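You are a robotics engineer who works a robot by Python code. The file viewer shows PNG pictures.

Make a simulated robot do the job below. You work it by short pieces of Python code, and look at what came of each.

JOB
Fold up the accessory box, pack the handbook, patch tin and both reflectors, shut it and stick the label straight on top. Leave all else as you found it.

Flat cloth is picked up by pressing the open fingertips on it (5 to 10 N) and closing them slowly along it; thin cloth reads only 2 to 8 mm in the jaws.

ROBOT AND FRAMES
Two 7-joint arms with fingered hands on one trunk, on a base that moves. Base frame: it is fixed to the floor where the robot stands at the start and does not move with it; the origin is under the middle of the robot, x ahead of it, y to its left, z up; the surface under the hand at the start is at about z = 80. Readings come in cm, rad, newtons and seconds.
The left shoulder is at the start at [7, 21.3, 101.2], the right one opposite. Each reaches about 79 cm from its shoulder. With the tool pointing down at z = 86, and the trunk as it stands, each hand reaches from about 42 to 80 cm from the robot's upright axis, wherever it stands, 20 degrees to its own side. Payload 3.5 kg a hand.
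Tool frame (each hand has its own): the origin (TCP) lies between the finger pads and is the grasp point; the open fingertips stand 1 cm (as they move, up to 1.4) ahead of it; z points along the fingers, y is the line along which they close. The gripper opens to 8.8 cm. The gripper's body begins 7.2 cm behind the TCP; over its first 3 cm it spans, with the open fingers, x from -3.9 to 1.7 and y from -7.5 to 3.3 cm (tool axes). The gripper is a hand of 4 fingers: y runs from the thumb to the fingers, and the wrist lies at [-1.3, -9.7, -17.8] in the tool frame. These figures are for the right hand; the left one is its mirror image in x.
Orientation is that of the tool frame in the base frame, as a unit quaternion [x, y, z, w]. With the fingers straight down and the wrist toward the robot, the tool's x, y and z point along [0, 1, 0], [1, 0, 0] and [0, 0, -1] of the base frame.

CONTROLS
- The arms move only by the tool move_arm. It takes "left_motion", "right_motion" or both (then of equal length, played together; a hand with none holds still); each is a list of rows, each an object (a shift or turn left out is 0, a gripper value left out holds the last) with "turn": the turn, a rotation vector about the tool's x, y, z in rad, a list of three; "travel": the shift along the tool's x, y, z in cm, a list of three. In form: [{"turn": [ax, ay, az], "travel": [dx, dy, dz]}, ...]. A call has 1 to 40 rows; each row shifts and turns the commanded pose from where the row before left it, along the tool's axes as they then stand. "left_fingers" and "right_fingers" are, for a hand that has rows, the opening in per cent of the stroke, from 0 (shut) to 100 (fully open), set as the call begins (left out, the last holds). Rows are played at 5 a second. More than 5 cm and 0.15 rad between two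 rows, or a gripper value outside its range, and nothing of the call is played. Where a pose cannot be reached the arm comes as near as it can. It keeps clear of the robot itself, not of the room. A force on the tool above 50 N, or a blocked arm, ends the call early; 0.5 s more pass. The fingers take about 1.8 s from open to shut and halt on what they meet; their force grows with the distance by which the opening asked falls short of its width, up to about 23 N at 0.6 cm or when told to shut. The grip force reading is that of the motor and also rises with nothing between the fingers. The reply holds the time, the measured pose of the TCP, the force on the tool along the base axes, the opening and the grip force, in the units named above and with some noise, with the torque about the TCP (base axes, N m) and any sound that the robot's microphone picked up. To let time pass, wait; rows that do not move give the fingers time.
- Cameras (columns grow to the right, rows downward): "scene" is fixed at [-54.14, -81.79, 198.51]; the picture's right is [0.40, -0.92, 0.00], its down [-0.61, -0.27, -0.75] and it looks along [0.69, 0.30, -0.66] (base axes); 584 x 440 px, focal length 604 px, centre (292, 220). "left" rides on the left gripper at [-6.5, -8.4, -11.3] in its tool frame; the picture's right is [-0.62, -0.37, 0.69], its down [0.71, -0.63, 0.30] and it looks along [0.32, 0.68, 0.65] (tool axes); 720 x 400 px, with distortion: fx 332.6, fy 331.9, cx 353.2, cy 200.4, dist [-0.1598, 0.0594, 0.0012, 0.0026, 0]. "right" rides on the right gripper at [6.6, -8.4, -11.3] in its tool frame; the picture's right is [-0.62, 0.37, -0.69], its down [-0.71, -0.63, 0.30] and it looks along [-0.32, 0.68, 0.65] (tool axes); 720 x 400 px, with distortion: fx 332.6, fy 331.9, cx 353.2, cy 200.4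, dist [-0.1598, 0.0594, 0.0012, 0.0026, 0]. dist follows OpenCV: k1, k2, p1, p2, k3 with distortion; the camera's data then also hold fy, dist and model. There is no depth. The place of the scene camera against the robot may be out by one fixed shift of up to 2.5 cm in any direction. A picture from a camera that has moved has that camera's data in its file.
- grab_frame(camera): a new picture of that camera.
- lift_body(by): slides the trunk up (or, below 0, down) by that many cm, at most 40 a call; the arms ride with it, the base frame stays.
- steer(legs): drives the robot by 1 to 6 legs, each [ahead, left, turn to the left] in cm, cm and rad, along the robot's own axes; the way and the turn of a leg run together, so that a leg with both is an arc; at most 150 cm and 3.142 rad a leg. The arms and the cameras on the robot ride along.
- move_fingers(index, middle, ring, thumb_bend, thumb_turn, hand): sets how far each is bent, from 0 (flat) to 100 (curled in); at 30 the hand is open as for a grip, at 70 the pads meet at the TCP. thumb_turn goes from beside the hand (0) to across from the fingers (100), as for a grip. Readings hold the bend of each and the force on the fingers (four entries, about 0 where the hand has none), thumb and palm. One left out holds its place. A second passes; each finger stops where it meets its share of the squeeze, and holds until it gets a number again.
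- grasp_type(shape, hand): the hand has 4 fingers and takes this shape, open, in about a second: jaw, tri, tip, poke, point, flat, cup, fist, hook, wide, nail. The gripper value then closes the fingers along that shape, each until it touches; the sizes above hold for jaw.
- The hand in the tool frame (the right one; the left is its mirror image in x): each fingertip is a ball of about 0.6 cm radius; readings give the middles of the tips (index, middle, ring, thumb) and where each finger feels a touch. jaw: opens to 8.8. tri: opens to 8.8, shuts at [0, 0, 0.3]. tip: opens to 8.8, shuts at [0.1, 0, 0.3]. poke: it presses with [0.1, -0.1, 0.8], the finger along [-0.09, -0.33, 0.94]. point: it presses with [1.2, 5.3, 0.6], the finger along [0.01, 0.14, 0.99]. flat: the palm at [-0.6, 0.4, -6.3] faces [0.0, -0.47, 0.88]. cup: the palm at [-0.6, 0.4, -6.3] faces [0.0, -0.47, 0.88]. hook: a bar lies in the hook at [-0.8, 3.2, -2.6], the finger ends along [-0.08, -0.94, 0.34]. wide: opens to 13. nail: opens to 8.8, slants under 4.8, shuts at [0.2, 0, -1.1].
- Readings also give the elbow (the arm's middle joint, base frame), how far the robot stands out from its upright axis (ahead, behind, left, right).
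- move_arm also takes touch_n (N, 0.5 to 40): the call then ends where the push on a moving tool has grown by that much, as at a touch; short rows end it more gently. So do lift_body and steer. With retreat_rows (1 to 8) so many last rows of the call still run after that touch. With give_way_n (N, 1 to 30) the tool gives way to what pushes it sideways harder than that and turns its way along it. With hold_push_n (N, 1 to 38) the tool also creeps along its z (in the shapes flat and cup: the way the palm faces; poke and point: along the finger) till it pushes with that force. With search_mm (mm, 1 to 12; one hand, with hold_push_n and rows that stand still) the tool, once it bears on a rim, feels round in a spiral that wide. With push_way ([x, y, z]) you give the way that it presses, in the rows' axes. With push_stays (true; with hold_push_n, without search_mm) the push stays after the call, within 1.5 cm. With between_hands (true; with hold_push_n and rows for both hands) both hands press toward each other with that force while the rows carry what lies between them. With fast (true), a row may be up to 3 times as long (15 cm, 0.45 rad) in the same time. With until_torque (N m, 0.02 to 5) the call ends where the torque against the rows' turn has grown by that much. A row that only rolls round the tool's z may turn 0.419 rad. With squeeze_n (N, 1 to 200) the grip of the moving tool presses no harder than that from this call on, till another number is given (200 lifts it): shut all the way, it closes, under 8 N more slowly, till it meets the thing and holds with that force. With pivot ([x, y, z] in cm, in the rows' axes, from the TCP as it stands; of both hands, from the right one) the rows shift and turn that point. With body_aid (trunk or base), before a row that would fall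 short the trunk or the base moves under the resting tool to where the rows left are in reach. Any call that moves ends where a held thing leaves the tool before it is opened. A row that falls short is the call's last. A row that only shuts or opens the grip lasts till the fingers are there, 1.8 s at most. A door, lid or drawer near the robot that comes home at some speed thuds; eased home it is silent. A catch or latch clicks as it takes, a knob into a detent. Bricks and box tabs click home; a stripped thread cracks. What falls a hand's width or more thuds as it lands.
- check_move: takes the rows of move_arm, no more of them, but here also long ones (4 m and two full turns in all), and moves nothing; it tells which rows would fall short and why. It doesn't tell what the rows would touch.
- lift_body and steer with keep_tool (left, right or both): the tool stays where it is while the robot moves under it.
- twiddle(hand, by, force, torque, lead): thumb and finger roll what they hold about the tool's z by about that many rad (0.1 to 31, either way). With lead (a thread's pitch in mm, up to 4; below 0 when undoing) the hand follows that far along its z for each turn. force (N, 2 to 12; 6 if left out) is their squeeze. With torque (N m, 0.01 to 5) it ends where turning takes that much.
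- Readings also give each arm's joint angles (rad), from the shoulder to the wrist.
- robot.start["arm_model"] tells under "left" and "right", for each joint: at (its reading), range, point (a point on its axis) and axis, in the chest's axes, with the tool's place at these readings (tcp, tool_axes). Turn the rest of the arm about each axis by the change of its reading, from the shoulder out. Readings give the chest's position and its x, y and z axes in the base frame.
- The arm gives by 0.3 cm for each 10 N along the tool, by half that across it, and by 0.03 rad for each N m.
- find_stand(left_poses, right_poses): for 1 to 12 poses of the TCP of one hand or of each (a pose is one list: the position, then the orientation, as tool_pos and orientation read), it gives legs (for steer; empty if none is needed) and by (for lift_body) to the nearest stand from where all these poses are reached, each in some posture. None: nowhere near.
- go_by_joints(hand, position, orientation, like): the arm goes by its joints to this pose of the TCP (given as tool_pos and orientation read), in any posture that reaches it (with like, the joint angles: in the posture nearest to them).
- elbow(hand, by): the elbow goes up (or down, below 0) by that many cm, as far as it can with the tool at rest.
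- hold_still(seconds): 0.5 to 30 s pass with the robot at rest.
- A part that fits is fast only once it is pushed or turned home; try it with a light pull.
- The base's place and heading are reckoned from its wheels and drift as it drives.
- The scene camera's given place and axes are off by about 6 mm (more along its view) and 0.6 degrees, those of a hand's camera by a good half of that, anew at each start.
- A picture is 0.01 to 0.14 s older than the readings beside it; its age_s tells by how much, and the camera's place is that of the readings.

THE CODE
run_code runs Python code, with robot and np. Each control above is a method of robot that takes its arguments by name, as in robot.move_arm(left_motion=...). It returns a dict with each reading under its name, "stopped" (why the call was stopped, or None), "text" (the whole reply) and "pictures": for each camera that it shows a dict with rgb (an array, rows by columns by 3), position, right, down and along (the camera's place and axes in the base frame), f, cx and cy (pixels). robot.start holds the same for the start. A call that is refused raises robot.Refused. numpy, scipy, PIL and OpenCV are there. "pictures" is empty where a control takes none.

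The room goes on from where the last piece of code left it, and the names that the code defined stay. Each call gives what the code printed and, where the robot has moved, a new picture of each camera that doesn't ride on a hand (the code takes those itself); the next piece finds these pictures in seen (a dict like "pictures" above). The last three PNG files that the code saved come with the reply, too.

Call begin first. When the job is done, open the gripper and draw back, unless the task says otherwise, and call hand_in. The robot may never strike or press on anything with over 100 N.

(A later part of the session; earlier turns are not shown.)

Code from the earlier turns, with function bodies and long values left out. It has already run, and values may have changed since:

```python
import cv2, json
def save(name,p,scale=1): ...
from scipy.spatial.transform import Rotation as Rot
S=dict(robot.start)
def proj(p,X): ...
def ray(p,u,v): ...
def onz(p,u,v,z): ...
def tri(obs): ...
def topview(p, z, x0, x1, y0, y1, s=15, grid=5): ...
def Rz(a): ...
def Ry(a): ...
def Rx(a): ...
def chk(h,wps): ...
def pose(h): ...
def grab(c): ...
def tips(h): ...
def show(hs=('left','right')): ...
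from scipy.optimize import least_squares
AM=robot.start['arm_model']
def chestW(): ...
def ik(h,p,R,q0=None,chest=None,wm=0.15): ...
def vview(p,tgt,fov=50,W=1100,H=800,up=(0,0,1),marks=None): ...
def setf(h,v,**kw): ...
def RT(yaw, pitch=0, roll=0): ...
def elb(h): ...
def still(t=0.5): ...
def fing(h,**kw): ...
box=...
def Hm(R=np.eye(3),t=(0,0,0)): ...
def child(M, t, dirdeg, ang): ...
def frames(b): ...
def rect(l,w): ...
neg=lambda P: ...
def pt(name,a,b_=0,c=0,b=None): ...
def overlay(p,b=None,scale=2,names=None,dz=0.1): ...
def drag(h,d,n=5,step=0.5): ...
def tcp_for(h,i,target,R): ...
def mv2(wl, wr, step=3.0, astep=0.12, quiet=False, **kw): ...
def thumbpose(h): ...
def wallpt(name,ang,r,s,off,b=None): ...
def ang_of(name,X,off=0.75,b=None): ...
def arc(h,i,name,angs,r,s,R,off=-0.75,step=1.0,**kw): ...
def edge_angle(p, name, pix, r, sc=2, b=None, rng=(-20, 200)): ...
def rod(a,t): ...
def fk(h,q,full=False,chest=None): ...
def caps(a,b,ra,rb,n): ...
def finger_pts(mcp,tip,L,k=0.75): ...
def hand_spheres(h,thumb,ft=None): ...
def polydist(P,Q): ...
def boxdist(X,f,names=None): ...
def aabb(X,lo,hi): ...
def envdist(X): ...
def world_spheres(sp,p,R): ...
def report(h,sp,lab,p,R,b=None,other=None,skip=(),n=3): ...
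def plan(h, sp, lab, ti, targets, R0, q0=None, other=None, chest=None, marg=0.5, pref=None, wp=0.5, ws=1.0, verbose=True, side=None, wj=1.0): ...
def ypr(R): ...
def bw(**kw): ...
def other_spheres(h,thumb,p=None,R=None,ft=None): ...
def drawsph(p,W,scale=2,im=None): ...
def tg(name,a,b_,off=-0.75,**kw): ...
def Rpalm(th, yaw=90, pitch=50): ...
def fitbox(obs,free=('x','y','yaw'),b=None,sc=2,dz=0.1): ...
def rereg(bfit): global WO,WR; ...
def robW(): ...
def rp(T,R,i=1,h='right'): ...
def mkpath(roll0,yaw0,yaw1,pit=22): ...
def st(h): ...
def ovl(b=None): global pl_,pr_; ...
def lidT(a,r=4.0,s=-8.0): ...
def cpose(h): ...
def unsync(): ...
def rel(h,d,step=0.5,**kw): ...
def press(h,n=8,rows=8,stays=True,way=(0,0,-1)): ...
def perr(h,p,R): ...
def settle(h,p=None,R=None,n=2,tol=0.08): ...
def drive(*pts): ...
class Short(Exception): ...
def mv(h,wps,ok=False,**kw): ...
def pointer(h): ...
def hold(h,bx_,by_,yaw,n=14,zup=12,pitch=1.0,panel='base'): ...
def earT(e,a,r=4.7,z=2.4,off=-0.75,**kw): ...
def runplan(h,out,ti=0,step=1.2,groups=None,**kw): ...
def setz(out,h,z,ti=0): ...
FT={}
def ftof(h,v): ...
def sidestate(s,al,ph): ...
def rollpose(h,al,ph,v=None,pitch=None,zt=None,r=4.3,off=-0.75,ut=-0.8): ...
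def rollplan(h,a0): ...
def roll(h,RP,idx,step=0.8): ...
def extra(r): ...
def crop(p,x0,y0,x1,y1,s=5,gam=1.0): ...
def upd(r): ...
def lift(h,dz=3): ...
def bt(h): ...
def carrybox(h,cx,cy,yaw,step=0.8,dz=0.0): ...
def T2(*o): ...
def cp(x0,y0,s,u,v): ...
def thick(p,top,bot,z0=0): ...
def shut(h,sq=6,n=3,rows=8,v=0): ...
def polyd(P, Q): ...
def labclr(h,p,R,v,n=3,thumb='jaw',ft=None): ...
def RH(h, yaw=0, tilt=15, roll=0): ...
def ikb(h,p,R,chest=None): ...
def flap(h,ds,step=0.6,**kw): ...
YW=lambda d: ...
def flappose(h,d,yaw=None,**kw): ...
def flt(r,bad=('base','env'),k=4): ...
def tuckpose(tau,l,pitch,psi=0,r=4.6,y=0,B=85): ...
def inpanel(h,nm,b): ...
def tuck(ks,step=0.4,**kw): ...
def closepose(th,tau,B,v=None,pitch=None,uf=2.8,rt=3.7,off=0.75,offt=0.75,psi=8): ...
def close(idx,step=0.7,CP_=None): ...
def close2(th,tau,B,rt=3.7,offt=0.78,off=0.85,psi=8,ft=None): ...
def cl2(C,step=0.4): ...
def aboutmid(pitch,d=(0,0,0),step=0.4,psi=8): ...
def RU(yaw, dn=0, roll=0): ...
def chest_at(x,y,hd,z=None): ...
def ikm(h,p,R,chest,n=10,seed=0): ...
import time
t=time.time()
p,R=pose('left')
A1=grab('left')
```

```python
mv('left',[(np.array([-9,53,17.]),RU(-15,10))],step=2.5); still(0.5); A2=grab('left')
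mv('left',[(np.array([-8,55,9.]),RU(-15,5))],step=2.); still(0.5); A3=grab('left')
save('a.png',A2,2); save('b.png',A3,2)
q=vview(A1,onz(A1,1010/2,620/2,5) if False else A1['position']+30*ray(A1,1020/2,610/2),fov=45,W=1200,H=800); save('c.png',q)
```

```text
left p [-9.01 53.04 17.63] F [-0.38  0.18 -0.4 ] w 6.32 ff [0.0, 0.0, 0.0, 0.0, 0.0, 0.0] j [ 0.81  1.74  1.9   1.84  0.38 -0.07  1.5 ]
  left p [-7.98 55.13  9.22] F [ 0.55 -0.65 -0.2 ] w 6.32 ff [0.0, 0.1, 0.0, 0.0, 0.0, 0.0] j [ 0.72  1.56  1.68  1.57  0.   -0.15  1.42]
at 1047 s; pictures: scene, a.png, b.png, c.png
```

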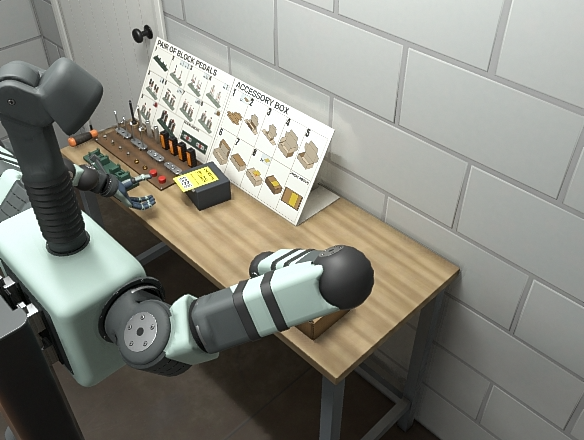

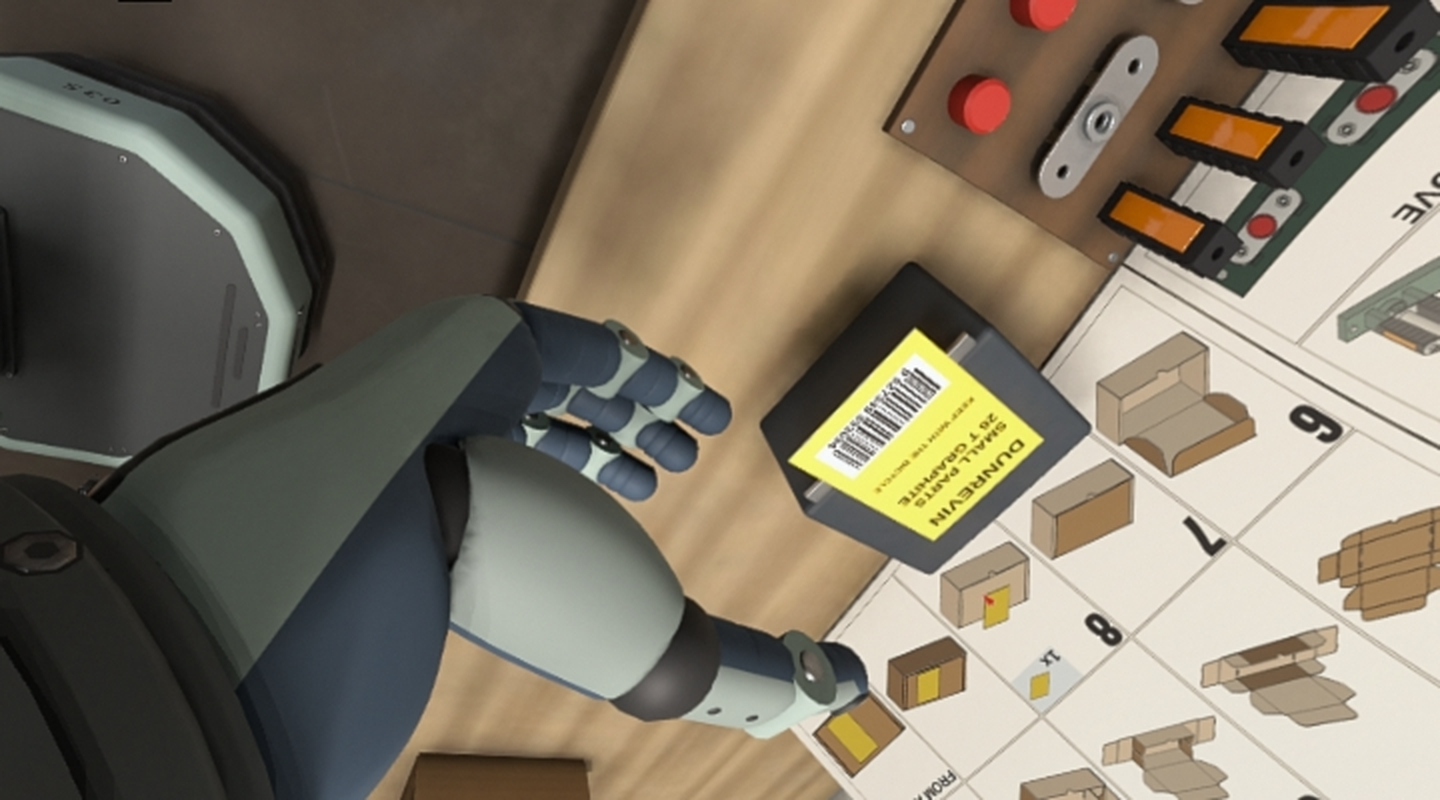

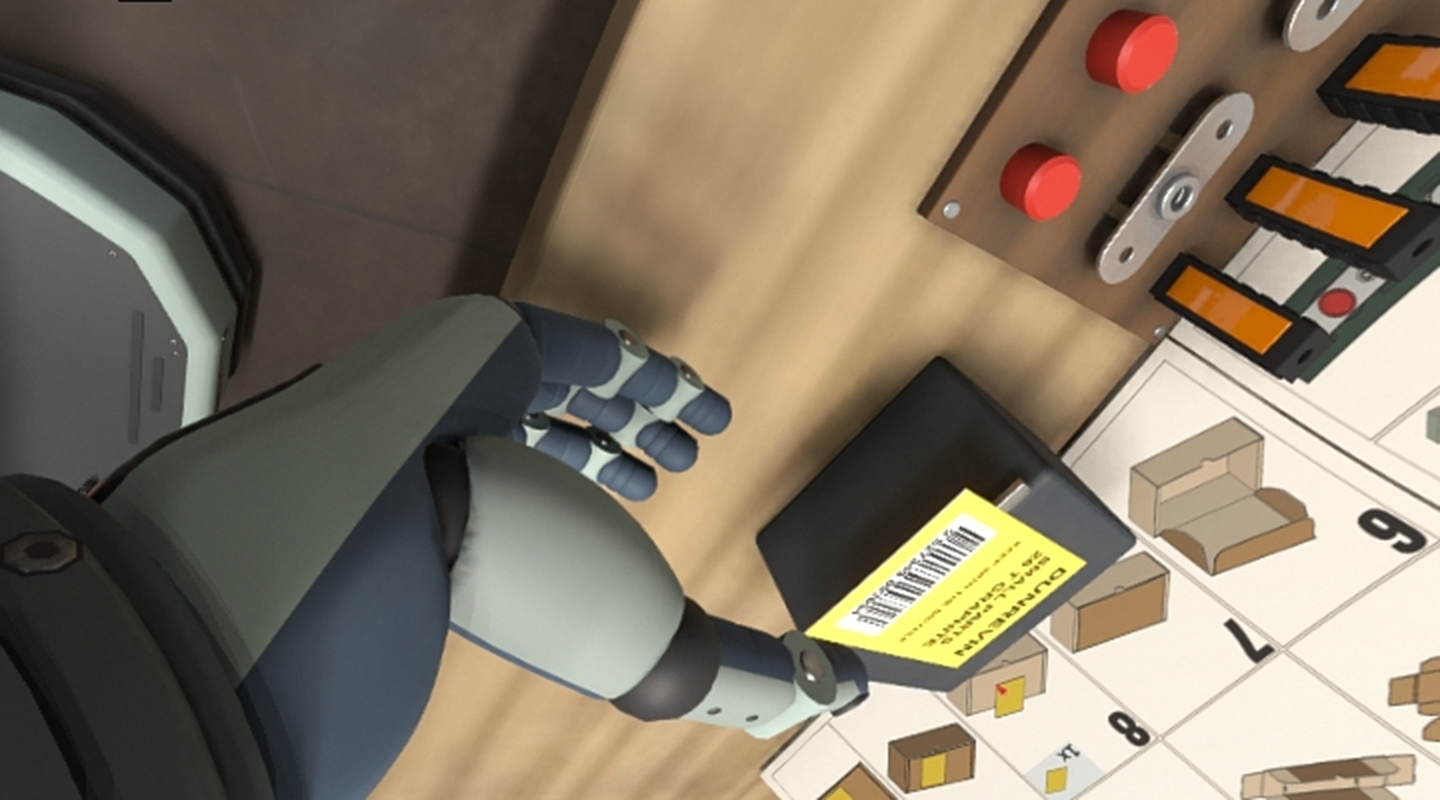

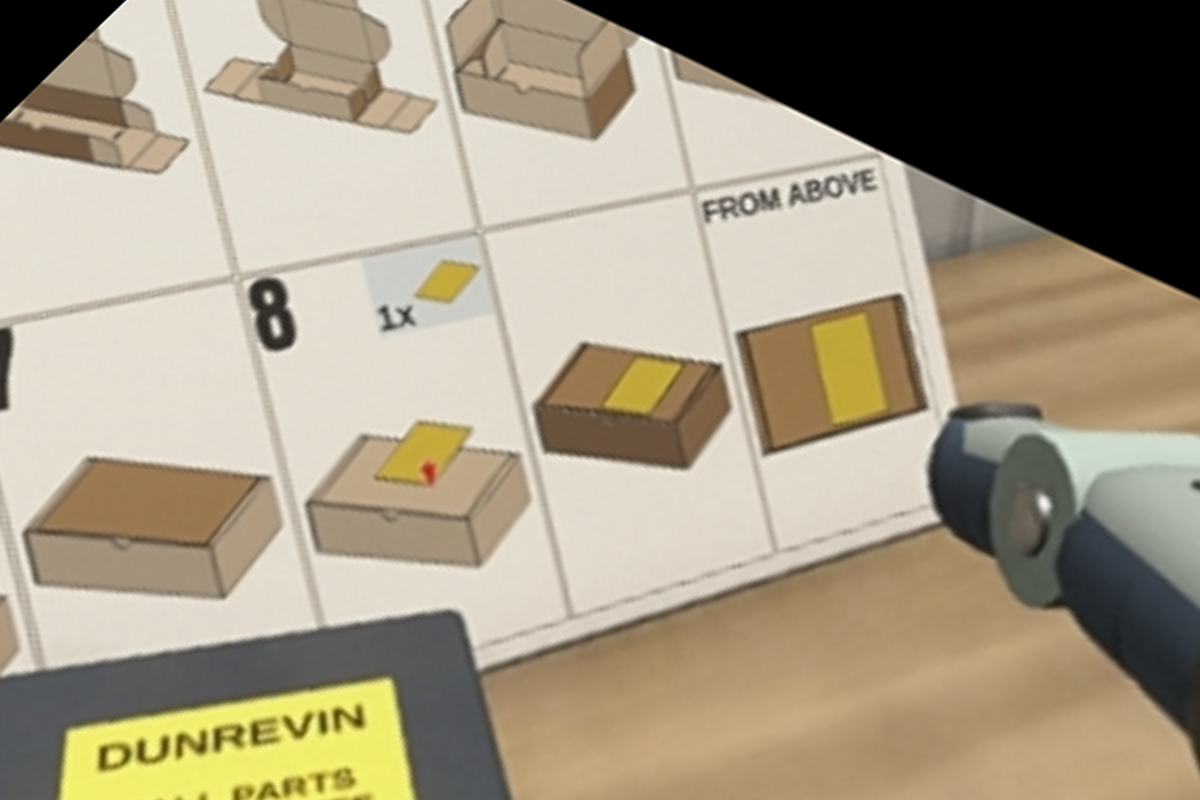

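```python
def px(u,v): return (u+.5)/2-.5,(v+.5)/2-.5
O={'FL':[(1016,180),(916,327),(966,488)],'FR':[(886,319),(788,461),(804,634)],'BR':[(1025,439),(933,541),(957,668)],'BL':[(1139,329),(1044,440),(1087,563)],
   'barL':[(1062,194),(966,332),(1018,478)],'dbL':[(1001,156),(911,262),(938,357)],'dbR':[(845,322),(761,425),(757,538)]}
X={}
for k,v in O.items():
    X[k],e=tri([(p,*px(*uv)) for p,uv in zip((A1,A2,A3),v)]); print(k,X[k].round(2),np.round(e,1))
for a,b in (('FL','FR'),('BL','BR'),('FL','BL'),('FR','BR')):
    d=X[b]-X[a]; print(a,b,np.linalg.norm(d).round(2),np.degrees(np.arctan2(d[1],d[0])).round(1))
print(onz(A3,*px(938,357),0),onz(A3,*px(757,538),0))
save('a.png',topview(A2,7.3,-6,17,40,61,s=40,grid=2))
```

```text
FL [ 0.89 55.78  7.74] [0.5 0.5 0.2]
FR [-1.21 48.47  7.83] [0.7 0.4 0.4]
BR [ 9.8  45.34  7.86] [0.2 0.1 0.3]
BL [11.81 52.71  7.86] [0.2 0.2 0.1]
barL [ 3.63 56.22  7.37] [0.6 0.9 0.4]
dbL [ 4.74 56.79  0.44] [0.4 0.1 0.4]
dbR [ 1.53 45.6   0.49] [0.9 0.8 0.4]
FL FR 7.61 -106.1
BL BR 7.64 -105.3
FL BL 11.34 -15.7
FR BR 11.44 -15.9
[ 5.2 56.6  0. ] [ 2.03 45.13  0.  ]
at 1047 s; pictures: a.png
```

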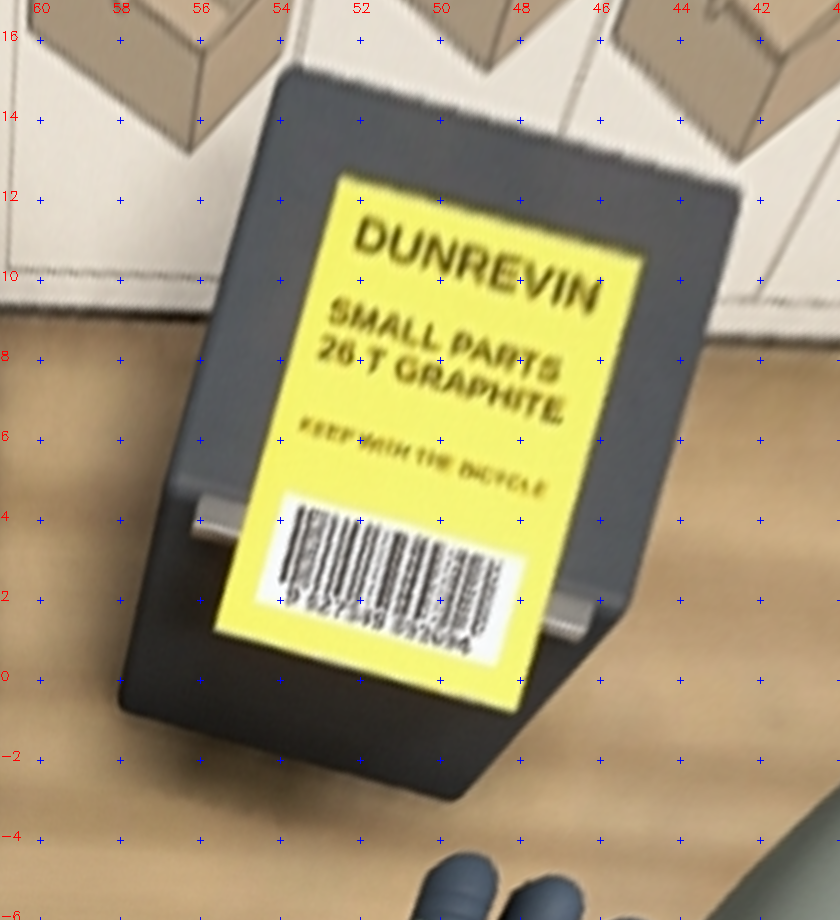

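```python
LY=-15.8; la=np.array([np.cos(np.radians(LY)),np.sin(np.radians(LY)),0]); LF=(X['FL']+X['FR'])/2
print(LF)
Rl=RU(LY,3)
mv('left',[(LF-5*la,Rl)],step=1.5,fingers=40)
mv('left',[(LF-2*la,Rl)],step=0.8); still(0.7); show(['left'])
print(tips('left'), Rot.from_matrix(Rl.T@pose('left')[1]).as_rotvec(degrees=True))
A4=grab('left')
im=cv2.resize(A4['rgb'],None,fx=2,fy=2,interpolation=cv2.INTER_CUBIC)
for u,v in proj(A4,np.array([X[k] for k in ('FL','FR','BR','BL')]+list(tips('left')))): cv2.drawMarker(im,(int(2*u+.5),int(2*v+.5)),(255,0,0),cv2.MARKER_CROSS,11,1)
save('a.png',im)
```

```text
[-0.16 52.13  7.79]
  left p [-5.14 53.48  8.05] F [0.05 0.44 0.5 ] w 3.69 ff [0.0, 0.0, 0.0, 0.0, 0.0, 0.0] j [ 0.74  1.45  1.68  1.48 -0.02 -0.14  1.41]
  left p [-2.15 52.72  7.96] F [ 1.18 -0.33  0.8 ] w 3.33 ff [0.0, 0.0, 0.0, 0.0, 0.0, 0.0] j [ 0.7   1.36  1.81  1.4   0.08 -0.13  1.38]
  left p [-2.19 52.72  7.96] F [-0.43 -0.89 -0.6 ] w 3.33 ff [0.0, 0.0, 0.1, 0.0, 0.0, 0.0] j [ 0.7   1.36  1.81  1.41  0.08 -0.13  1.38]
[[-1.78 53.2   5.64]
 [-2.21 51.77  5.6 ]
 [-2.92 50.56  5.58]
 [-1.81 52.63 10.42]] [ 0.03 -0.22  0.07]
at 1050 s; pictures: scene, a.png
```

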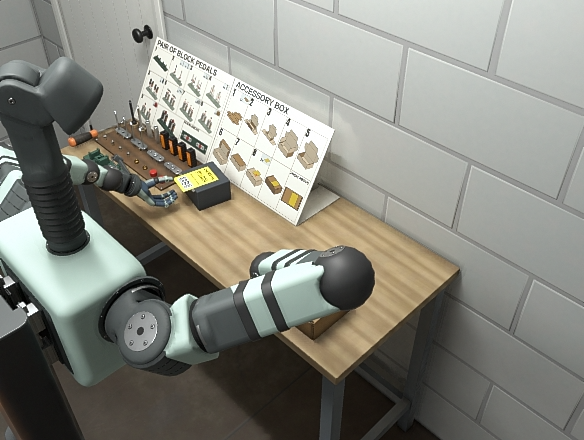

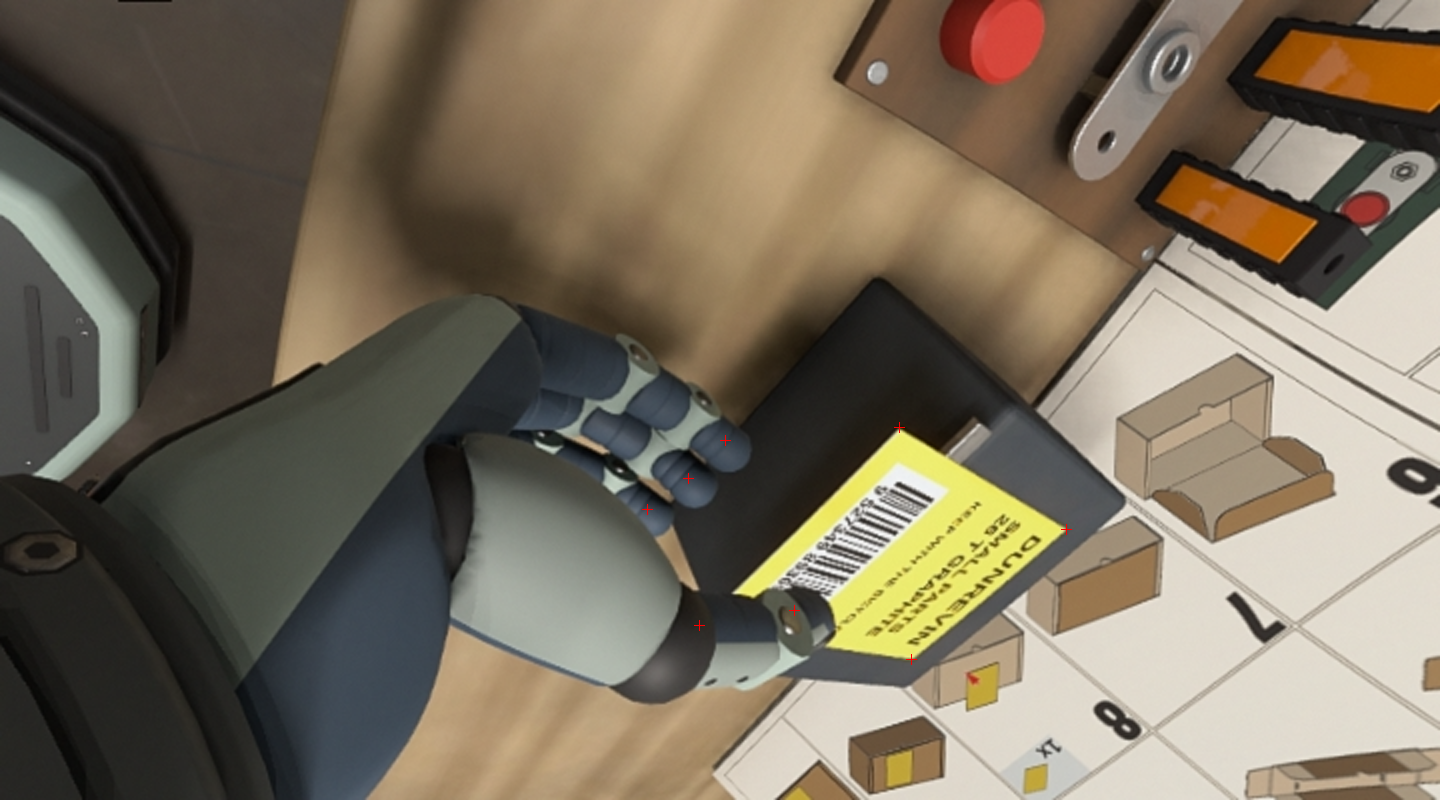

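```python
mv('left',[(LF+0.9*la+[0,0,-0.15],Rl)],step=0.5,fingers=25); still(0.5); show(['left'])
print((tips('left')-LF)@la, tips('left')[:,2])
A5=grab('left')
setf('left',8); still(0.5)
setf('left',0,squeeze_n=12); still(1.0); show(['left']); print(S['left_fingertips'], S.get('left_grip force'))
A6=grab('left'); save('a.png',A5,2); save('b.png',A6,2)
```

```text
left p [ 0.49 51.72  7.81] F [-0.26  0.12  0.  ] w 2.26 ff [0.1, 0.0, 0.1, 0.0, 0.0, 0.1] j [ 0.77  1.28  1.81  1.32  0.15 -0.13  1.36]
  left p [ 0.47 51.73  7.82] F [ 0.08  0.98 -0.1 ] w 2.27 ff [0.1, 0.0, 0.1, 0.0, 0.1, 0.1] j [ 0.77  1.28  1.81  1.32  0.15 -0.13  1.36]
[0.93 0.93 0.66 1.02] [6.18 6.08 6.1  9.67]
  left p [ 0.51 51.73  7.84] F [0.5  0.07 0.6 ] w 0.0 ff [6.3, 2.6, 2.0, 0.0, 11.4, 0.1] j [ 0.77  1.28  1.81  1.32  0.15 -0.13  1.36]
[[-0.64, 0.44, 0.3], [1.02, 0.29, 0.28], [2.27, 0.2, 0.03], [0.03, -0.48, 0.25]] None
at 1056 s; pictures: scene, a.png, b.png
```

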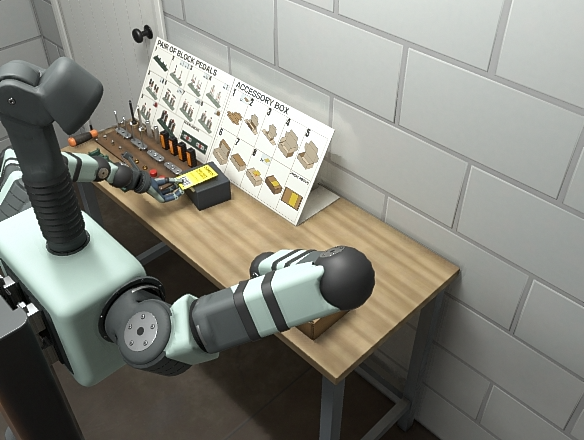

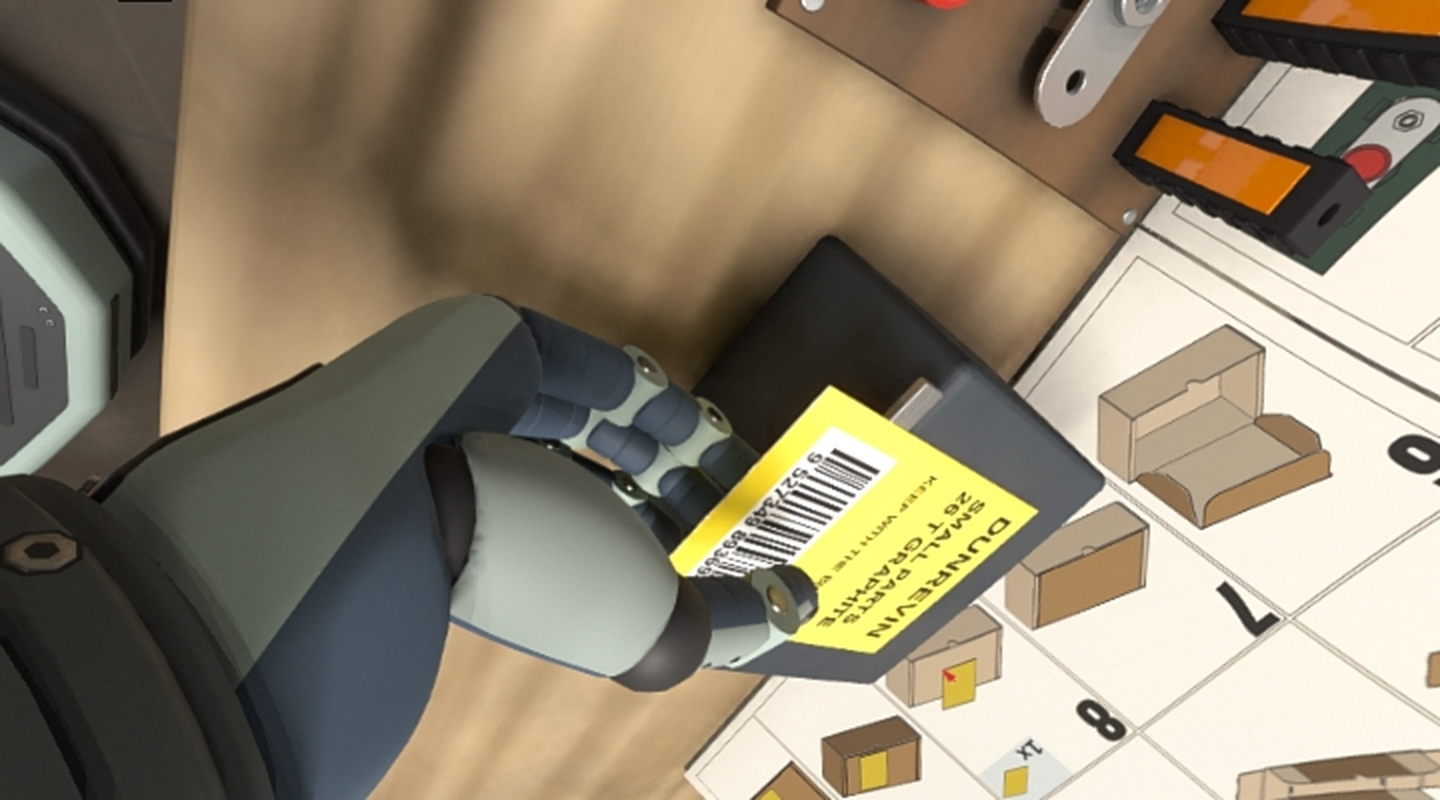

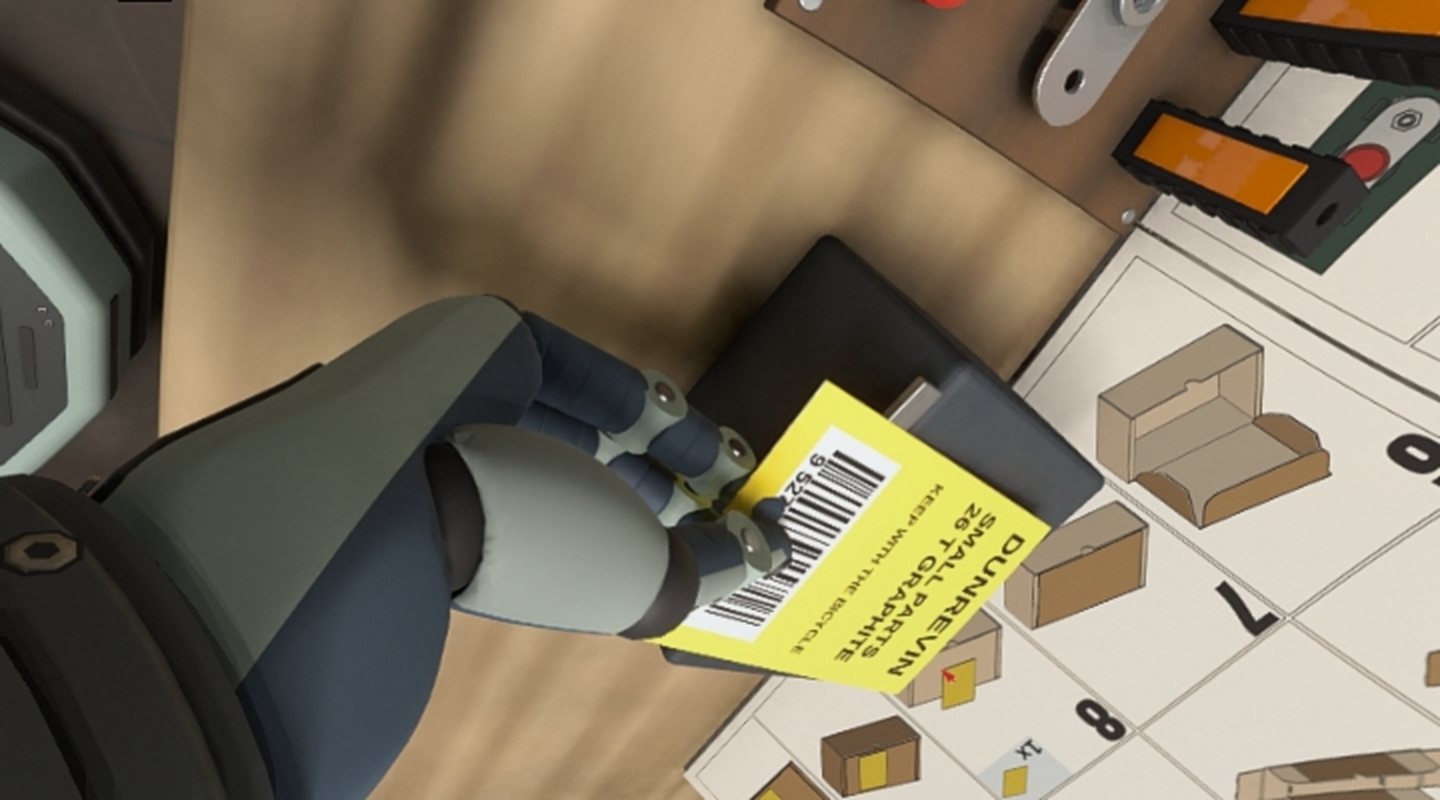

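```python
for d in ([0,0,0.6]-0.4*la,[0,0,1.0]-0.8*la,[0,0,2.0]-1.5*la,[0,0,3.0]-2.5*la):
    rel('left',d,step=0.4,quiet=True); st('left')
still(0.7); show(['left']); print(S['left_fingertips'])
A7=grab('left'); save('a.png',A7,2)
pr_=grab('right'); sc=grab('scene'); save('b.png',cv2.resize(sc['rgb'][130:230,130:260],None,fx=8,fy=8,interpolation=cv2.INTER_CUBIC))
```

```text
F [-0.48  0.15 -0.4 ] ff [7.1, 2.5, 1.5, 0.1, 11.1, 0.1] other [-0.04  0.41 -0.7 ] [0.1, 0.0, 0.0, 0.0, 0.1, 0.0]
   F [0.41 0.04 0.6 ] ff [6.7, 2.3, 1.2, 0.0, 10.4, 0.1] other [-0.66 -0.23 -0.1 ] [0.2, 0.0, 0.1, 0.1, 0.0, 0.1]
   F [-0.01  0.63  0.7 ] ff [6.9, 2.4, 1.3, 0.0, 10.5, 0.0] other [ 0.6  -0.21  0.1 ] [0.0, 0.0, 0.1, 0.0, 0.1, 0.1]
   F [-0.94 -0.65 -0.6 ] ff [6.9, 2.9, 1.1, 0.0, 10.8, 0.0] other [-0.34 -0.23  0.2 ] [0.0, 0.0, 0.0, 0.0, 0.0, 0.0]
  left p [-4.58 53.21 14.71] F [0.14 0.79 0.2 ] w 0.0 ff [6.9, 2.8, 1.1, 0.0, 10.7, 0.0] j [ 0.8   1.57  1.8   1.63  0.17 -0.11  1.43]
[[-0.55, 0.47, 0.3], [0.81, 0.3, 0.3], [2.26, 0.04, -0.04], [0.03, -0.39, 0.17]]
at 1062 s; pictures: scene, a.png, b.png
```

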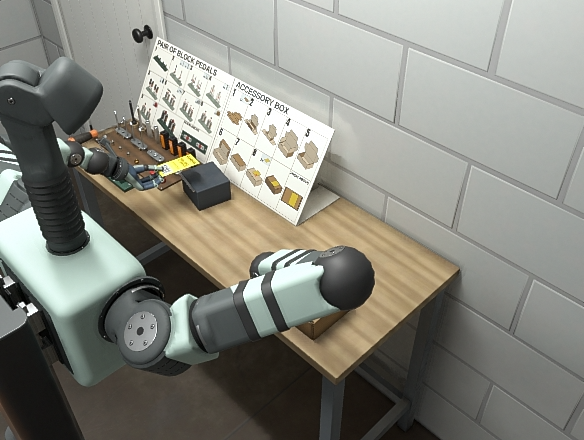

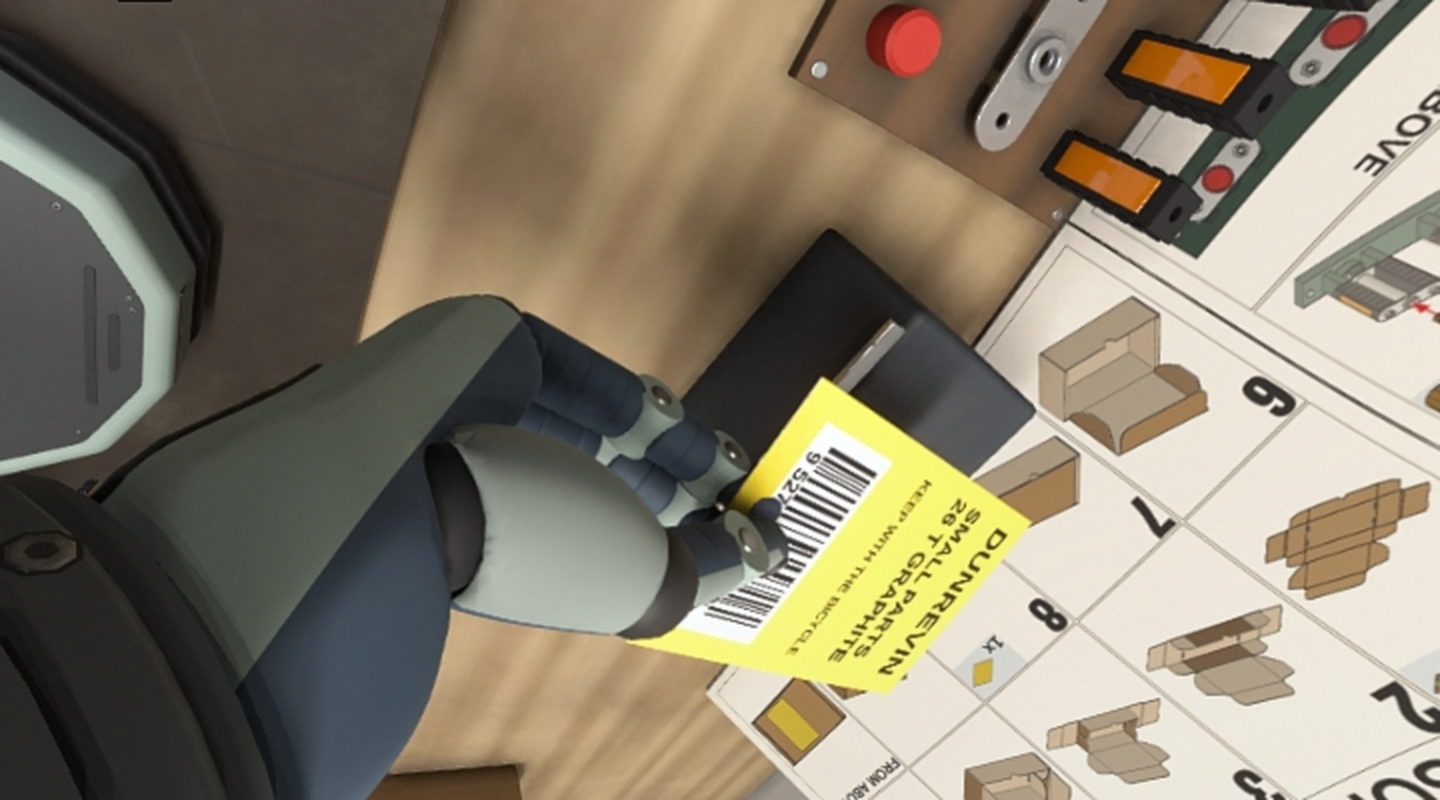

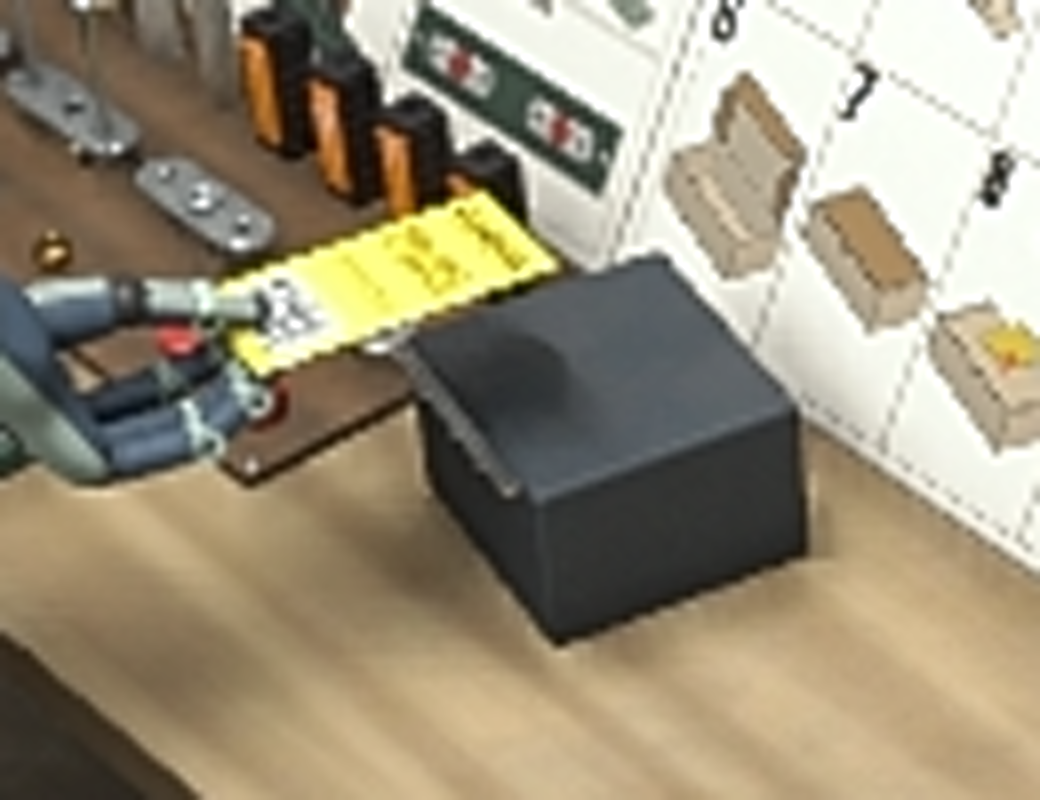

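```python
from scipy.ndimage import map_coordinates, gaussian_filter
LL,LW=11.4,7.6
LC=np.array([[0,LW/2,0],[0,-LW/2,0],[LL,-LW/2,0],[LL,LW/2,0]]) # FL FR BR BL
def edgepts(pic,A,B,n=25,w=3.5,chan=None,lo=0.06,hi=0.94):
    # sub-pixel edge points near the projected segment A-B
    im=pic['rgb'].astype(float); g=(im[...,0]+im[...,1])/2-im[...,2] if chan is None else chan
    out=[]
    for t in np.linspace(lo,hi,n):
        P=A+(B-A)*t; uv=proj(pic,np.array([P,P+(B-A)*0.01])); d=uv[1]-uv[0]; d/=np.linalg.norm(d); nn=np.array([-d[1],d[0]])
        s=np.arange(-w,w+.01,0.1); pts=uv[0]+s[:,None]*nn
        if pts.min()<1 or pts[:,0].max()>g.shape[1]-2 or pts[:,1].max()>g.shape[0]-2: continue
        v=sum(map_coordinates(g,[pts[:,1]+k*d[1],pts[:,0]+k*d[0]],order=1) for k in (-1,0,1))/3
        dv=np.abs(np.gradient(gaussian_filter(v,5))); i=dv.argmax()
        if abs(v[0]-v[-1])>45 and 3<i<len(s)-4: out.append(pts[i])
    return np.array(out)
def linres(pic,A,B,pts):
    n=np.cross(A-pic['position'],B-pic['position']); n/=np.linalg.norm(n)
    return np.array([ray(pic,u,v)@n for u,v in pts])*332
def fitlab(pics,p0,R0,corn=None,it=2):
    x=np.r_[p0,0,0,0]
    def C(x): return x[:3]+LC@(R0@Rot.from_rotvec(x[3:]).as_matrix()).T
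    if corn:
        x=least_squares(lambda x:np.concatenate([proj(pc,C(x)[i])[0]-px(u,v) for pc,i,u,v in corn]),x).x
    for k in range(it):
        c=C(x); E=[(pc,i,edgepts(pc,c[i],c[(i+1)%4])) for pc in pics for i in range(4)]
        f=lambda x:np.concatenate([linres(pc,C(x)[i],C(x)[(i+1)%4],e) for pc,i,e in E if len(e)])
        s=least_squares(f,x,loss='soft_l1',f_scale=0.3); x=s.x
    print('n',[len(e) for _,_,e in E],'med res',np.median(np.abs(s.fun)).round(2))
    return x[:3],R0@Rot.from_rotvec(x[3:]).as_matrix()
def labinfo(pL,RL):
    print('label front',pL.round(2),'ypr',Rot.from_matrix(RL).as_euler('ZYX',degrees=True).round(1))
p,R=pose('left')
pL,RL=fitlab([A7],p-0.7*la,Rz(LY),corn=[(A7,0,823,377),(A7,1,628,643),(A7,2,887,694),(A7,3,1032,523)])
labinfo(pL,RL); tp=R.T@(pL-p); tR=R.T@RL; print(tp,tR)
print('tips in label frame',(tips('left')-pL)@RL)
pL0,RL0=fitlab([A1,A2,A3,A4],LF,Rz(LY)); labinfo(pL0,RL0)
pL0,RL0=fitlab([A5],LF,Rz(LY)); labinfo(pL0,RL0)
```

```text
n [11, 24, 25, 25] med res 0.07
label front [-5.36 53.5  14.86] ypr [-17.6  -2.8 -11.2]
[-0.07 -0.11 -0.84] [[ 0.03 -0.98 -0.2 ]
 [-0.1   0.19 -0.98]
 [ 0.99  0.05 -0.09]]
tips in label frame [[ 1.06  0.64 -0.58]
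 [ 1.12 -0.72 -0.68]
 [ 0.86 -2.21 -0.68]
 [ 1.03 -0.1   0.16]]
n [25, 25, 25, 25, 25, 25, 25, 25, 25, 25, 25, 25, 20, 12, 25, 25] med res 0.2
label front [-0.2  52.14  7.84] ypr [-15.8  -0.1  -0.4]
n [19, 10, 25, 25] med res 0.05
label front [-0.36 52.18  7.86] ypr [-15.7   0.1  -0.2]
at 1062 s; pictures: none, as the robot has not moved
```

```python
ftL=np.array([[-0.58,0.45,0.3],[0.9,0.3,0.3],[2.26,0.1,0.0],[0.03,-0.43,0.2]])
sp,lab=hand_spheres('left','jaw',ft=ftL); print(len(sp),set(lab))
def handfor(pL,RL):
    R=RL@tR.T; return pL-R@tp,R
def labpose(far,yaw,tilt):
    RL=Rz(yaw)@Ry(tilt); return np.array(far,float)-RL@[LL,0,0],RL
def boxclr(p,R,far):
    C=p+sp[:,:3]@R.T; q=(C-far)@Rz(box['yaw']); # far edge is 0.75 from the hinge; front wall outer top at -13.2
    dx=np.maximum(-13.2-q[:,0],0); d=np.hypot(dx,np.maximum(q[:,2],0))-sp[:,3]; i=d.argmin(); return round(d[i],2),lab[i],q[i].round(1), round((C[:,2]-sp[:,3]).min(),1)
far=np.array([2.0,-3.7,6.8])
for t in (6,8,10,12,14,16):
    p,R=handfor(*labpose(far,box['yaw'],t)); print(t,p.round(1),boxclr(p,R,far))
p,R=handfor(*labpose(far,box['yaw'],13))
for st_ in ((-58.7,6.1),(-58.7,-4),(-62,-4),(-58.7,-10),(-64,-8)):
    ch=chest_at(*st_,-2.6)
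    q,e,m=ik('left',p,R,q0=[1.0,.6,1.4,1.9,0,1.2,1.5],chest=ch); print(st_,'L',q.round(2),round(e,2),round(m,2))
    for yw,pt_ in ((45,20),(70,20),(90,20)):
        q,e,m=ikb('right',far+[-1.5,0,1],RT(yw,pt_),chest=ch); print('     R',yw,pt_,q.round(2),round(e,2),round(m,2))
```

```text
53 {np.str_('cam'), np.str_('f2'), np.str_('t1'), np.str_('palm'), np.str_('f0'), np.str_('th'), np.str_('t2'), np.str_('wrist'), np.str_('t3'), np.str_('t0'), np.str_('f1')}
6 [-8.5 -3.4  7.7] (np.float64(-0.7), np.str_('f1'), array([-13.2,  -0.6,  -1.1]), np.float64(5.0))
8 [-8.5 -3.4  8.1] (np.float64(-0.66), np.str_('f1'), array([-13.2,  -0.6,  -0.7]), np.float64(5.4))
10 [-8.4 -3.4  8.4] (np.float64(-0.65), np.str_('f1'), array([-13.3,  -0.6,  -0.2]), np.float64(5.9))
12 [-8.4 -3.4  8.8] (np.float64(-0.45), np.str_('f1'), array([-13.3,  -0.6,   0.2]), np.float64(6.3))
14 [-8.3 -3.4  9.2] (np.float64(0.0), np.str_('f1'), array([-13.2,  -0.6,   0.7]), np.float64(6.8))
16 [-8.2 -3.4  9.5] (np.float64(0.47), np.str_('f1'), array([-13.2,  -0.6,   1.2]), np.float64(7.3))
(-58.7, 6.1) L [ 0.72 -0.1   1.79  1.39 -0.4   1.69  0.83] 0.0 0.3
     R 45 20 [ 1.61  0.47  0.66  1.42 -0.29  0.06 -1.35] 0.0 0.87
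     R 70 20 [ 1.52  0.38  0.63  1.02 -0.45 -0.54 -1.43] 0.0 0.78
     R 90 20 [ 1.31  0.23  0.95  0.48 -0.15 -1.18 -1.8 ] 0.0 0.45
(-58.7, -4) L [ 0.69  0.22  1.76  1.73 -0.61  1.72  0.65] 0.0 0.28
     R 45 20 [ 1.48  0.33  0.95  1.37 -0.06  0.19 -1.4 ] 0.0 0.73
     R 70 20 [ 1.46  0.24  0.85  1.03 -0.2  -0.42 -1.52] 0.0 0.64
     R 90 20 [ 1.3   0.03  0.96  0.44 -0.08 -1.05 -1.76] 0.0 0.41
(-62, -4) L [ 0.66  0.16  1.88  1.61 -0.66  1.65  0.49] 0.0 0.36
     R 45 20 [ 1.44  0.27  1.    1.18 -0.03  0.07 -1.4 ] 0.0 0.67
     R 70 20 [ 1.38  0.14  0.91  0.74 -0.16 -0.59 -1.53] 0.0 0.54
     R 90 20 [ 1.26 -0.07  1.01  0.2   0.   -1.12 -1.84] 1.86 0.16
(-58.7, -10) L [ 0.64  0.39  1.8   1.87 -0.7   1.69  0.53] 0.0 0.31
     R 45 20 [ 1.39  0.2   1.11  1.27  0.06  0.24 -1.44] 0.0 0.6
     R 70 20 [ 1.4   0.12  0.99  0.95 -0.05 -0.38 -1.59] 0.0 0.52
     R 90 20 [ 1.24 -0.17  0.99  0.21 -0.   -1.07 -1.78] 0.34 0.17
(-64, -8) L [ 0.6   0.22  2.    1.63 -0.72  1.59  0.31] 0.0 0.42
     R 45 20 [ 1.37  0.13  1.11  0.97  0.06  0.01 -1.45] 0.0 0.53
     R 70 20 [ 1.24 -0.14  1.04  0.21 -0.   -0.81 -1.63] 0.16 0.18
     R 90 20 [ 1.26 -0.14  1.    0.2   0.   -1.01 -1.81] 3.61 0.16
at 1062 s; pictures: none, as the robot has not moved
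```

```python
p,R=handfor(*labpose((-1,25,18),-15,5))
mv('left',[(pose('left')[0]+[-2,-2,4],pose('left')[1]),(p,R)],step=2.0,astep=0.08)
drive((-60.5,-3,-2.6))
show(); print(elb('left'),elb('right'))
wps=[handfor(*labpose((-2,5,20),-8,10)),handfor(*labpose(far+[0,0,6],box['yaw'],15)),handfor(*labpose(far,box['yaw'],15))]
print(chk('left',wps))
B1=grab('left'); pr_=grab('right'); save('a.png',overlay(B1,names=['lid','L2','R2','F'])); save('b.png',overlay(pr_,names=['lid','L2','R2','F']))
def relab(pic):
    global tp,tR
    p,R=pose('left'); pL,RL=fitlab([pic],p+R@tp,R@tR,it=3); labinfo(pL,RL)
    t2,R2=R.T@(pL-p),R.T@RL; print('  change in hand',(t2-tp).round(2),Rot.from_matrix(tR.T@R2).as_rotvec(degrees=True).round(1)); tp,tR=t2,R2
    return pL,RL
relab(B1)
```

```text
left p [-11.31  27.67  18.98] F [0.41 0.04 0.4 ] w 0.0 ff [7.1, 2.7, 0.8, 0.0, 10.7, 0.0] j [1.13 1.04 1.88 2.43 1.48 0.94 2.54]
rob [-60.47  -2.75  -2.72] chest [-60.05  -3.01  42.91]
  left p [-13.17  18.22  18.96] F [-0.26  0.44 -0.2 ] w 0.0 ff [7.1, 2.5, 1.0, 0.1, 10.5, 0.1] j [1.13 1.04 1.88 2.43 1.47 0.94 2.54]
  right p [-15.84 -23.4   21.89] F [ 0.69  0.14 -0.5 ] w 6.27 ff [0.1, 0.1, 0.0, 0.0, 0.0, 0.0] j [ 2.17  0.71  0.69  2.52  0.85  1.16 -0.1 ]
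[-34.98  41.25  36.42] [-34.47 -43.06  54.37]
left hand would fall short: row 1, 2, 3 (row 1: joint 5, 7 at its end (1 is at the shoulder); short by 8.5 cm and 0.105 rad; another posture of the arm reaches the last pose; with body_aid the robot looks for a place from which the rows are in reach)
left fingertips at the last pose, as now bent (base frame): [[36.5, -43.5, 88.9], [36.1, -44.7, 88.8], [35.3, -46.0, 88.7], [36.4, -44.1, 89.6]]
n [11, 24, 25, 25] med res 0.05
label front [-13.94  18.47  19.41] ypr [-13.8   5.    0.9]
  change in hand [-0.07 -0.16 -0.04] [ 0.6 -0.1  1.1]
at 1068 s; pictures: scene, a.png, b.png
```

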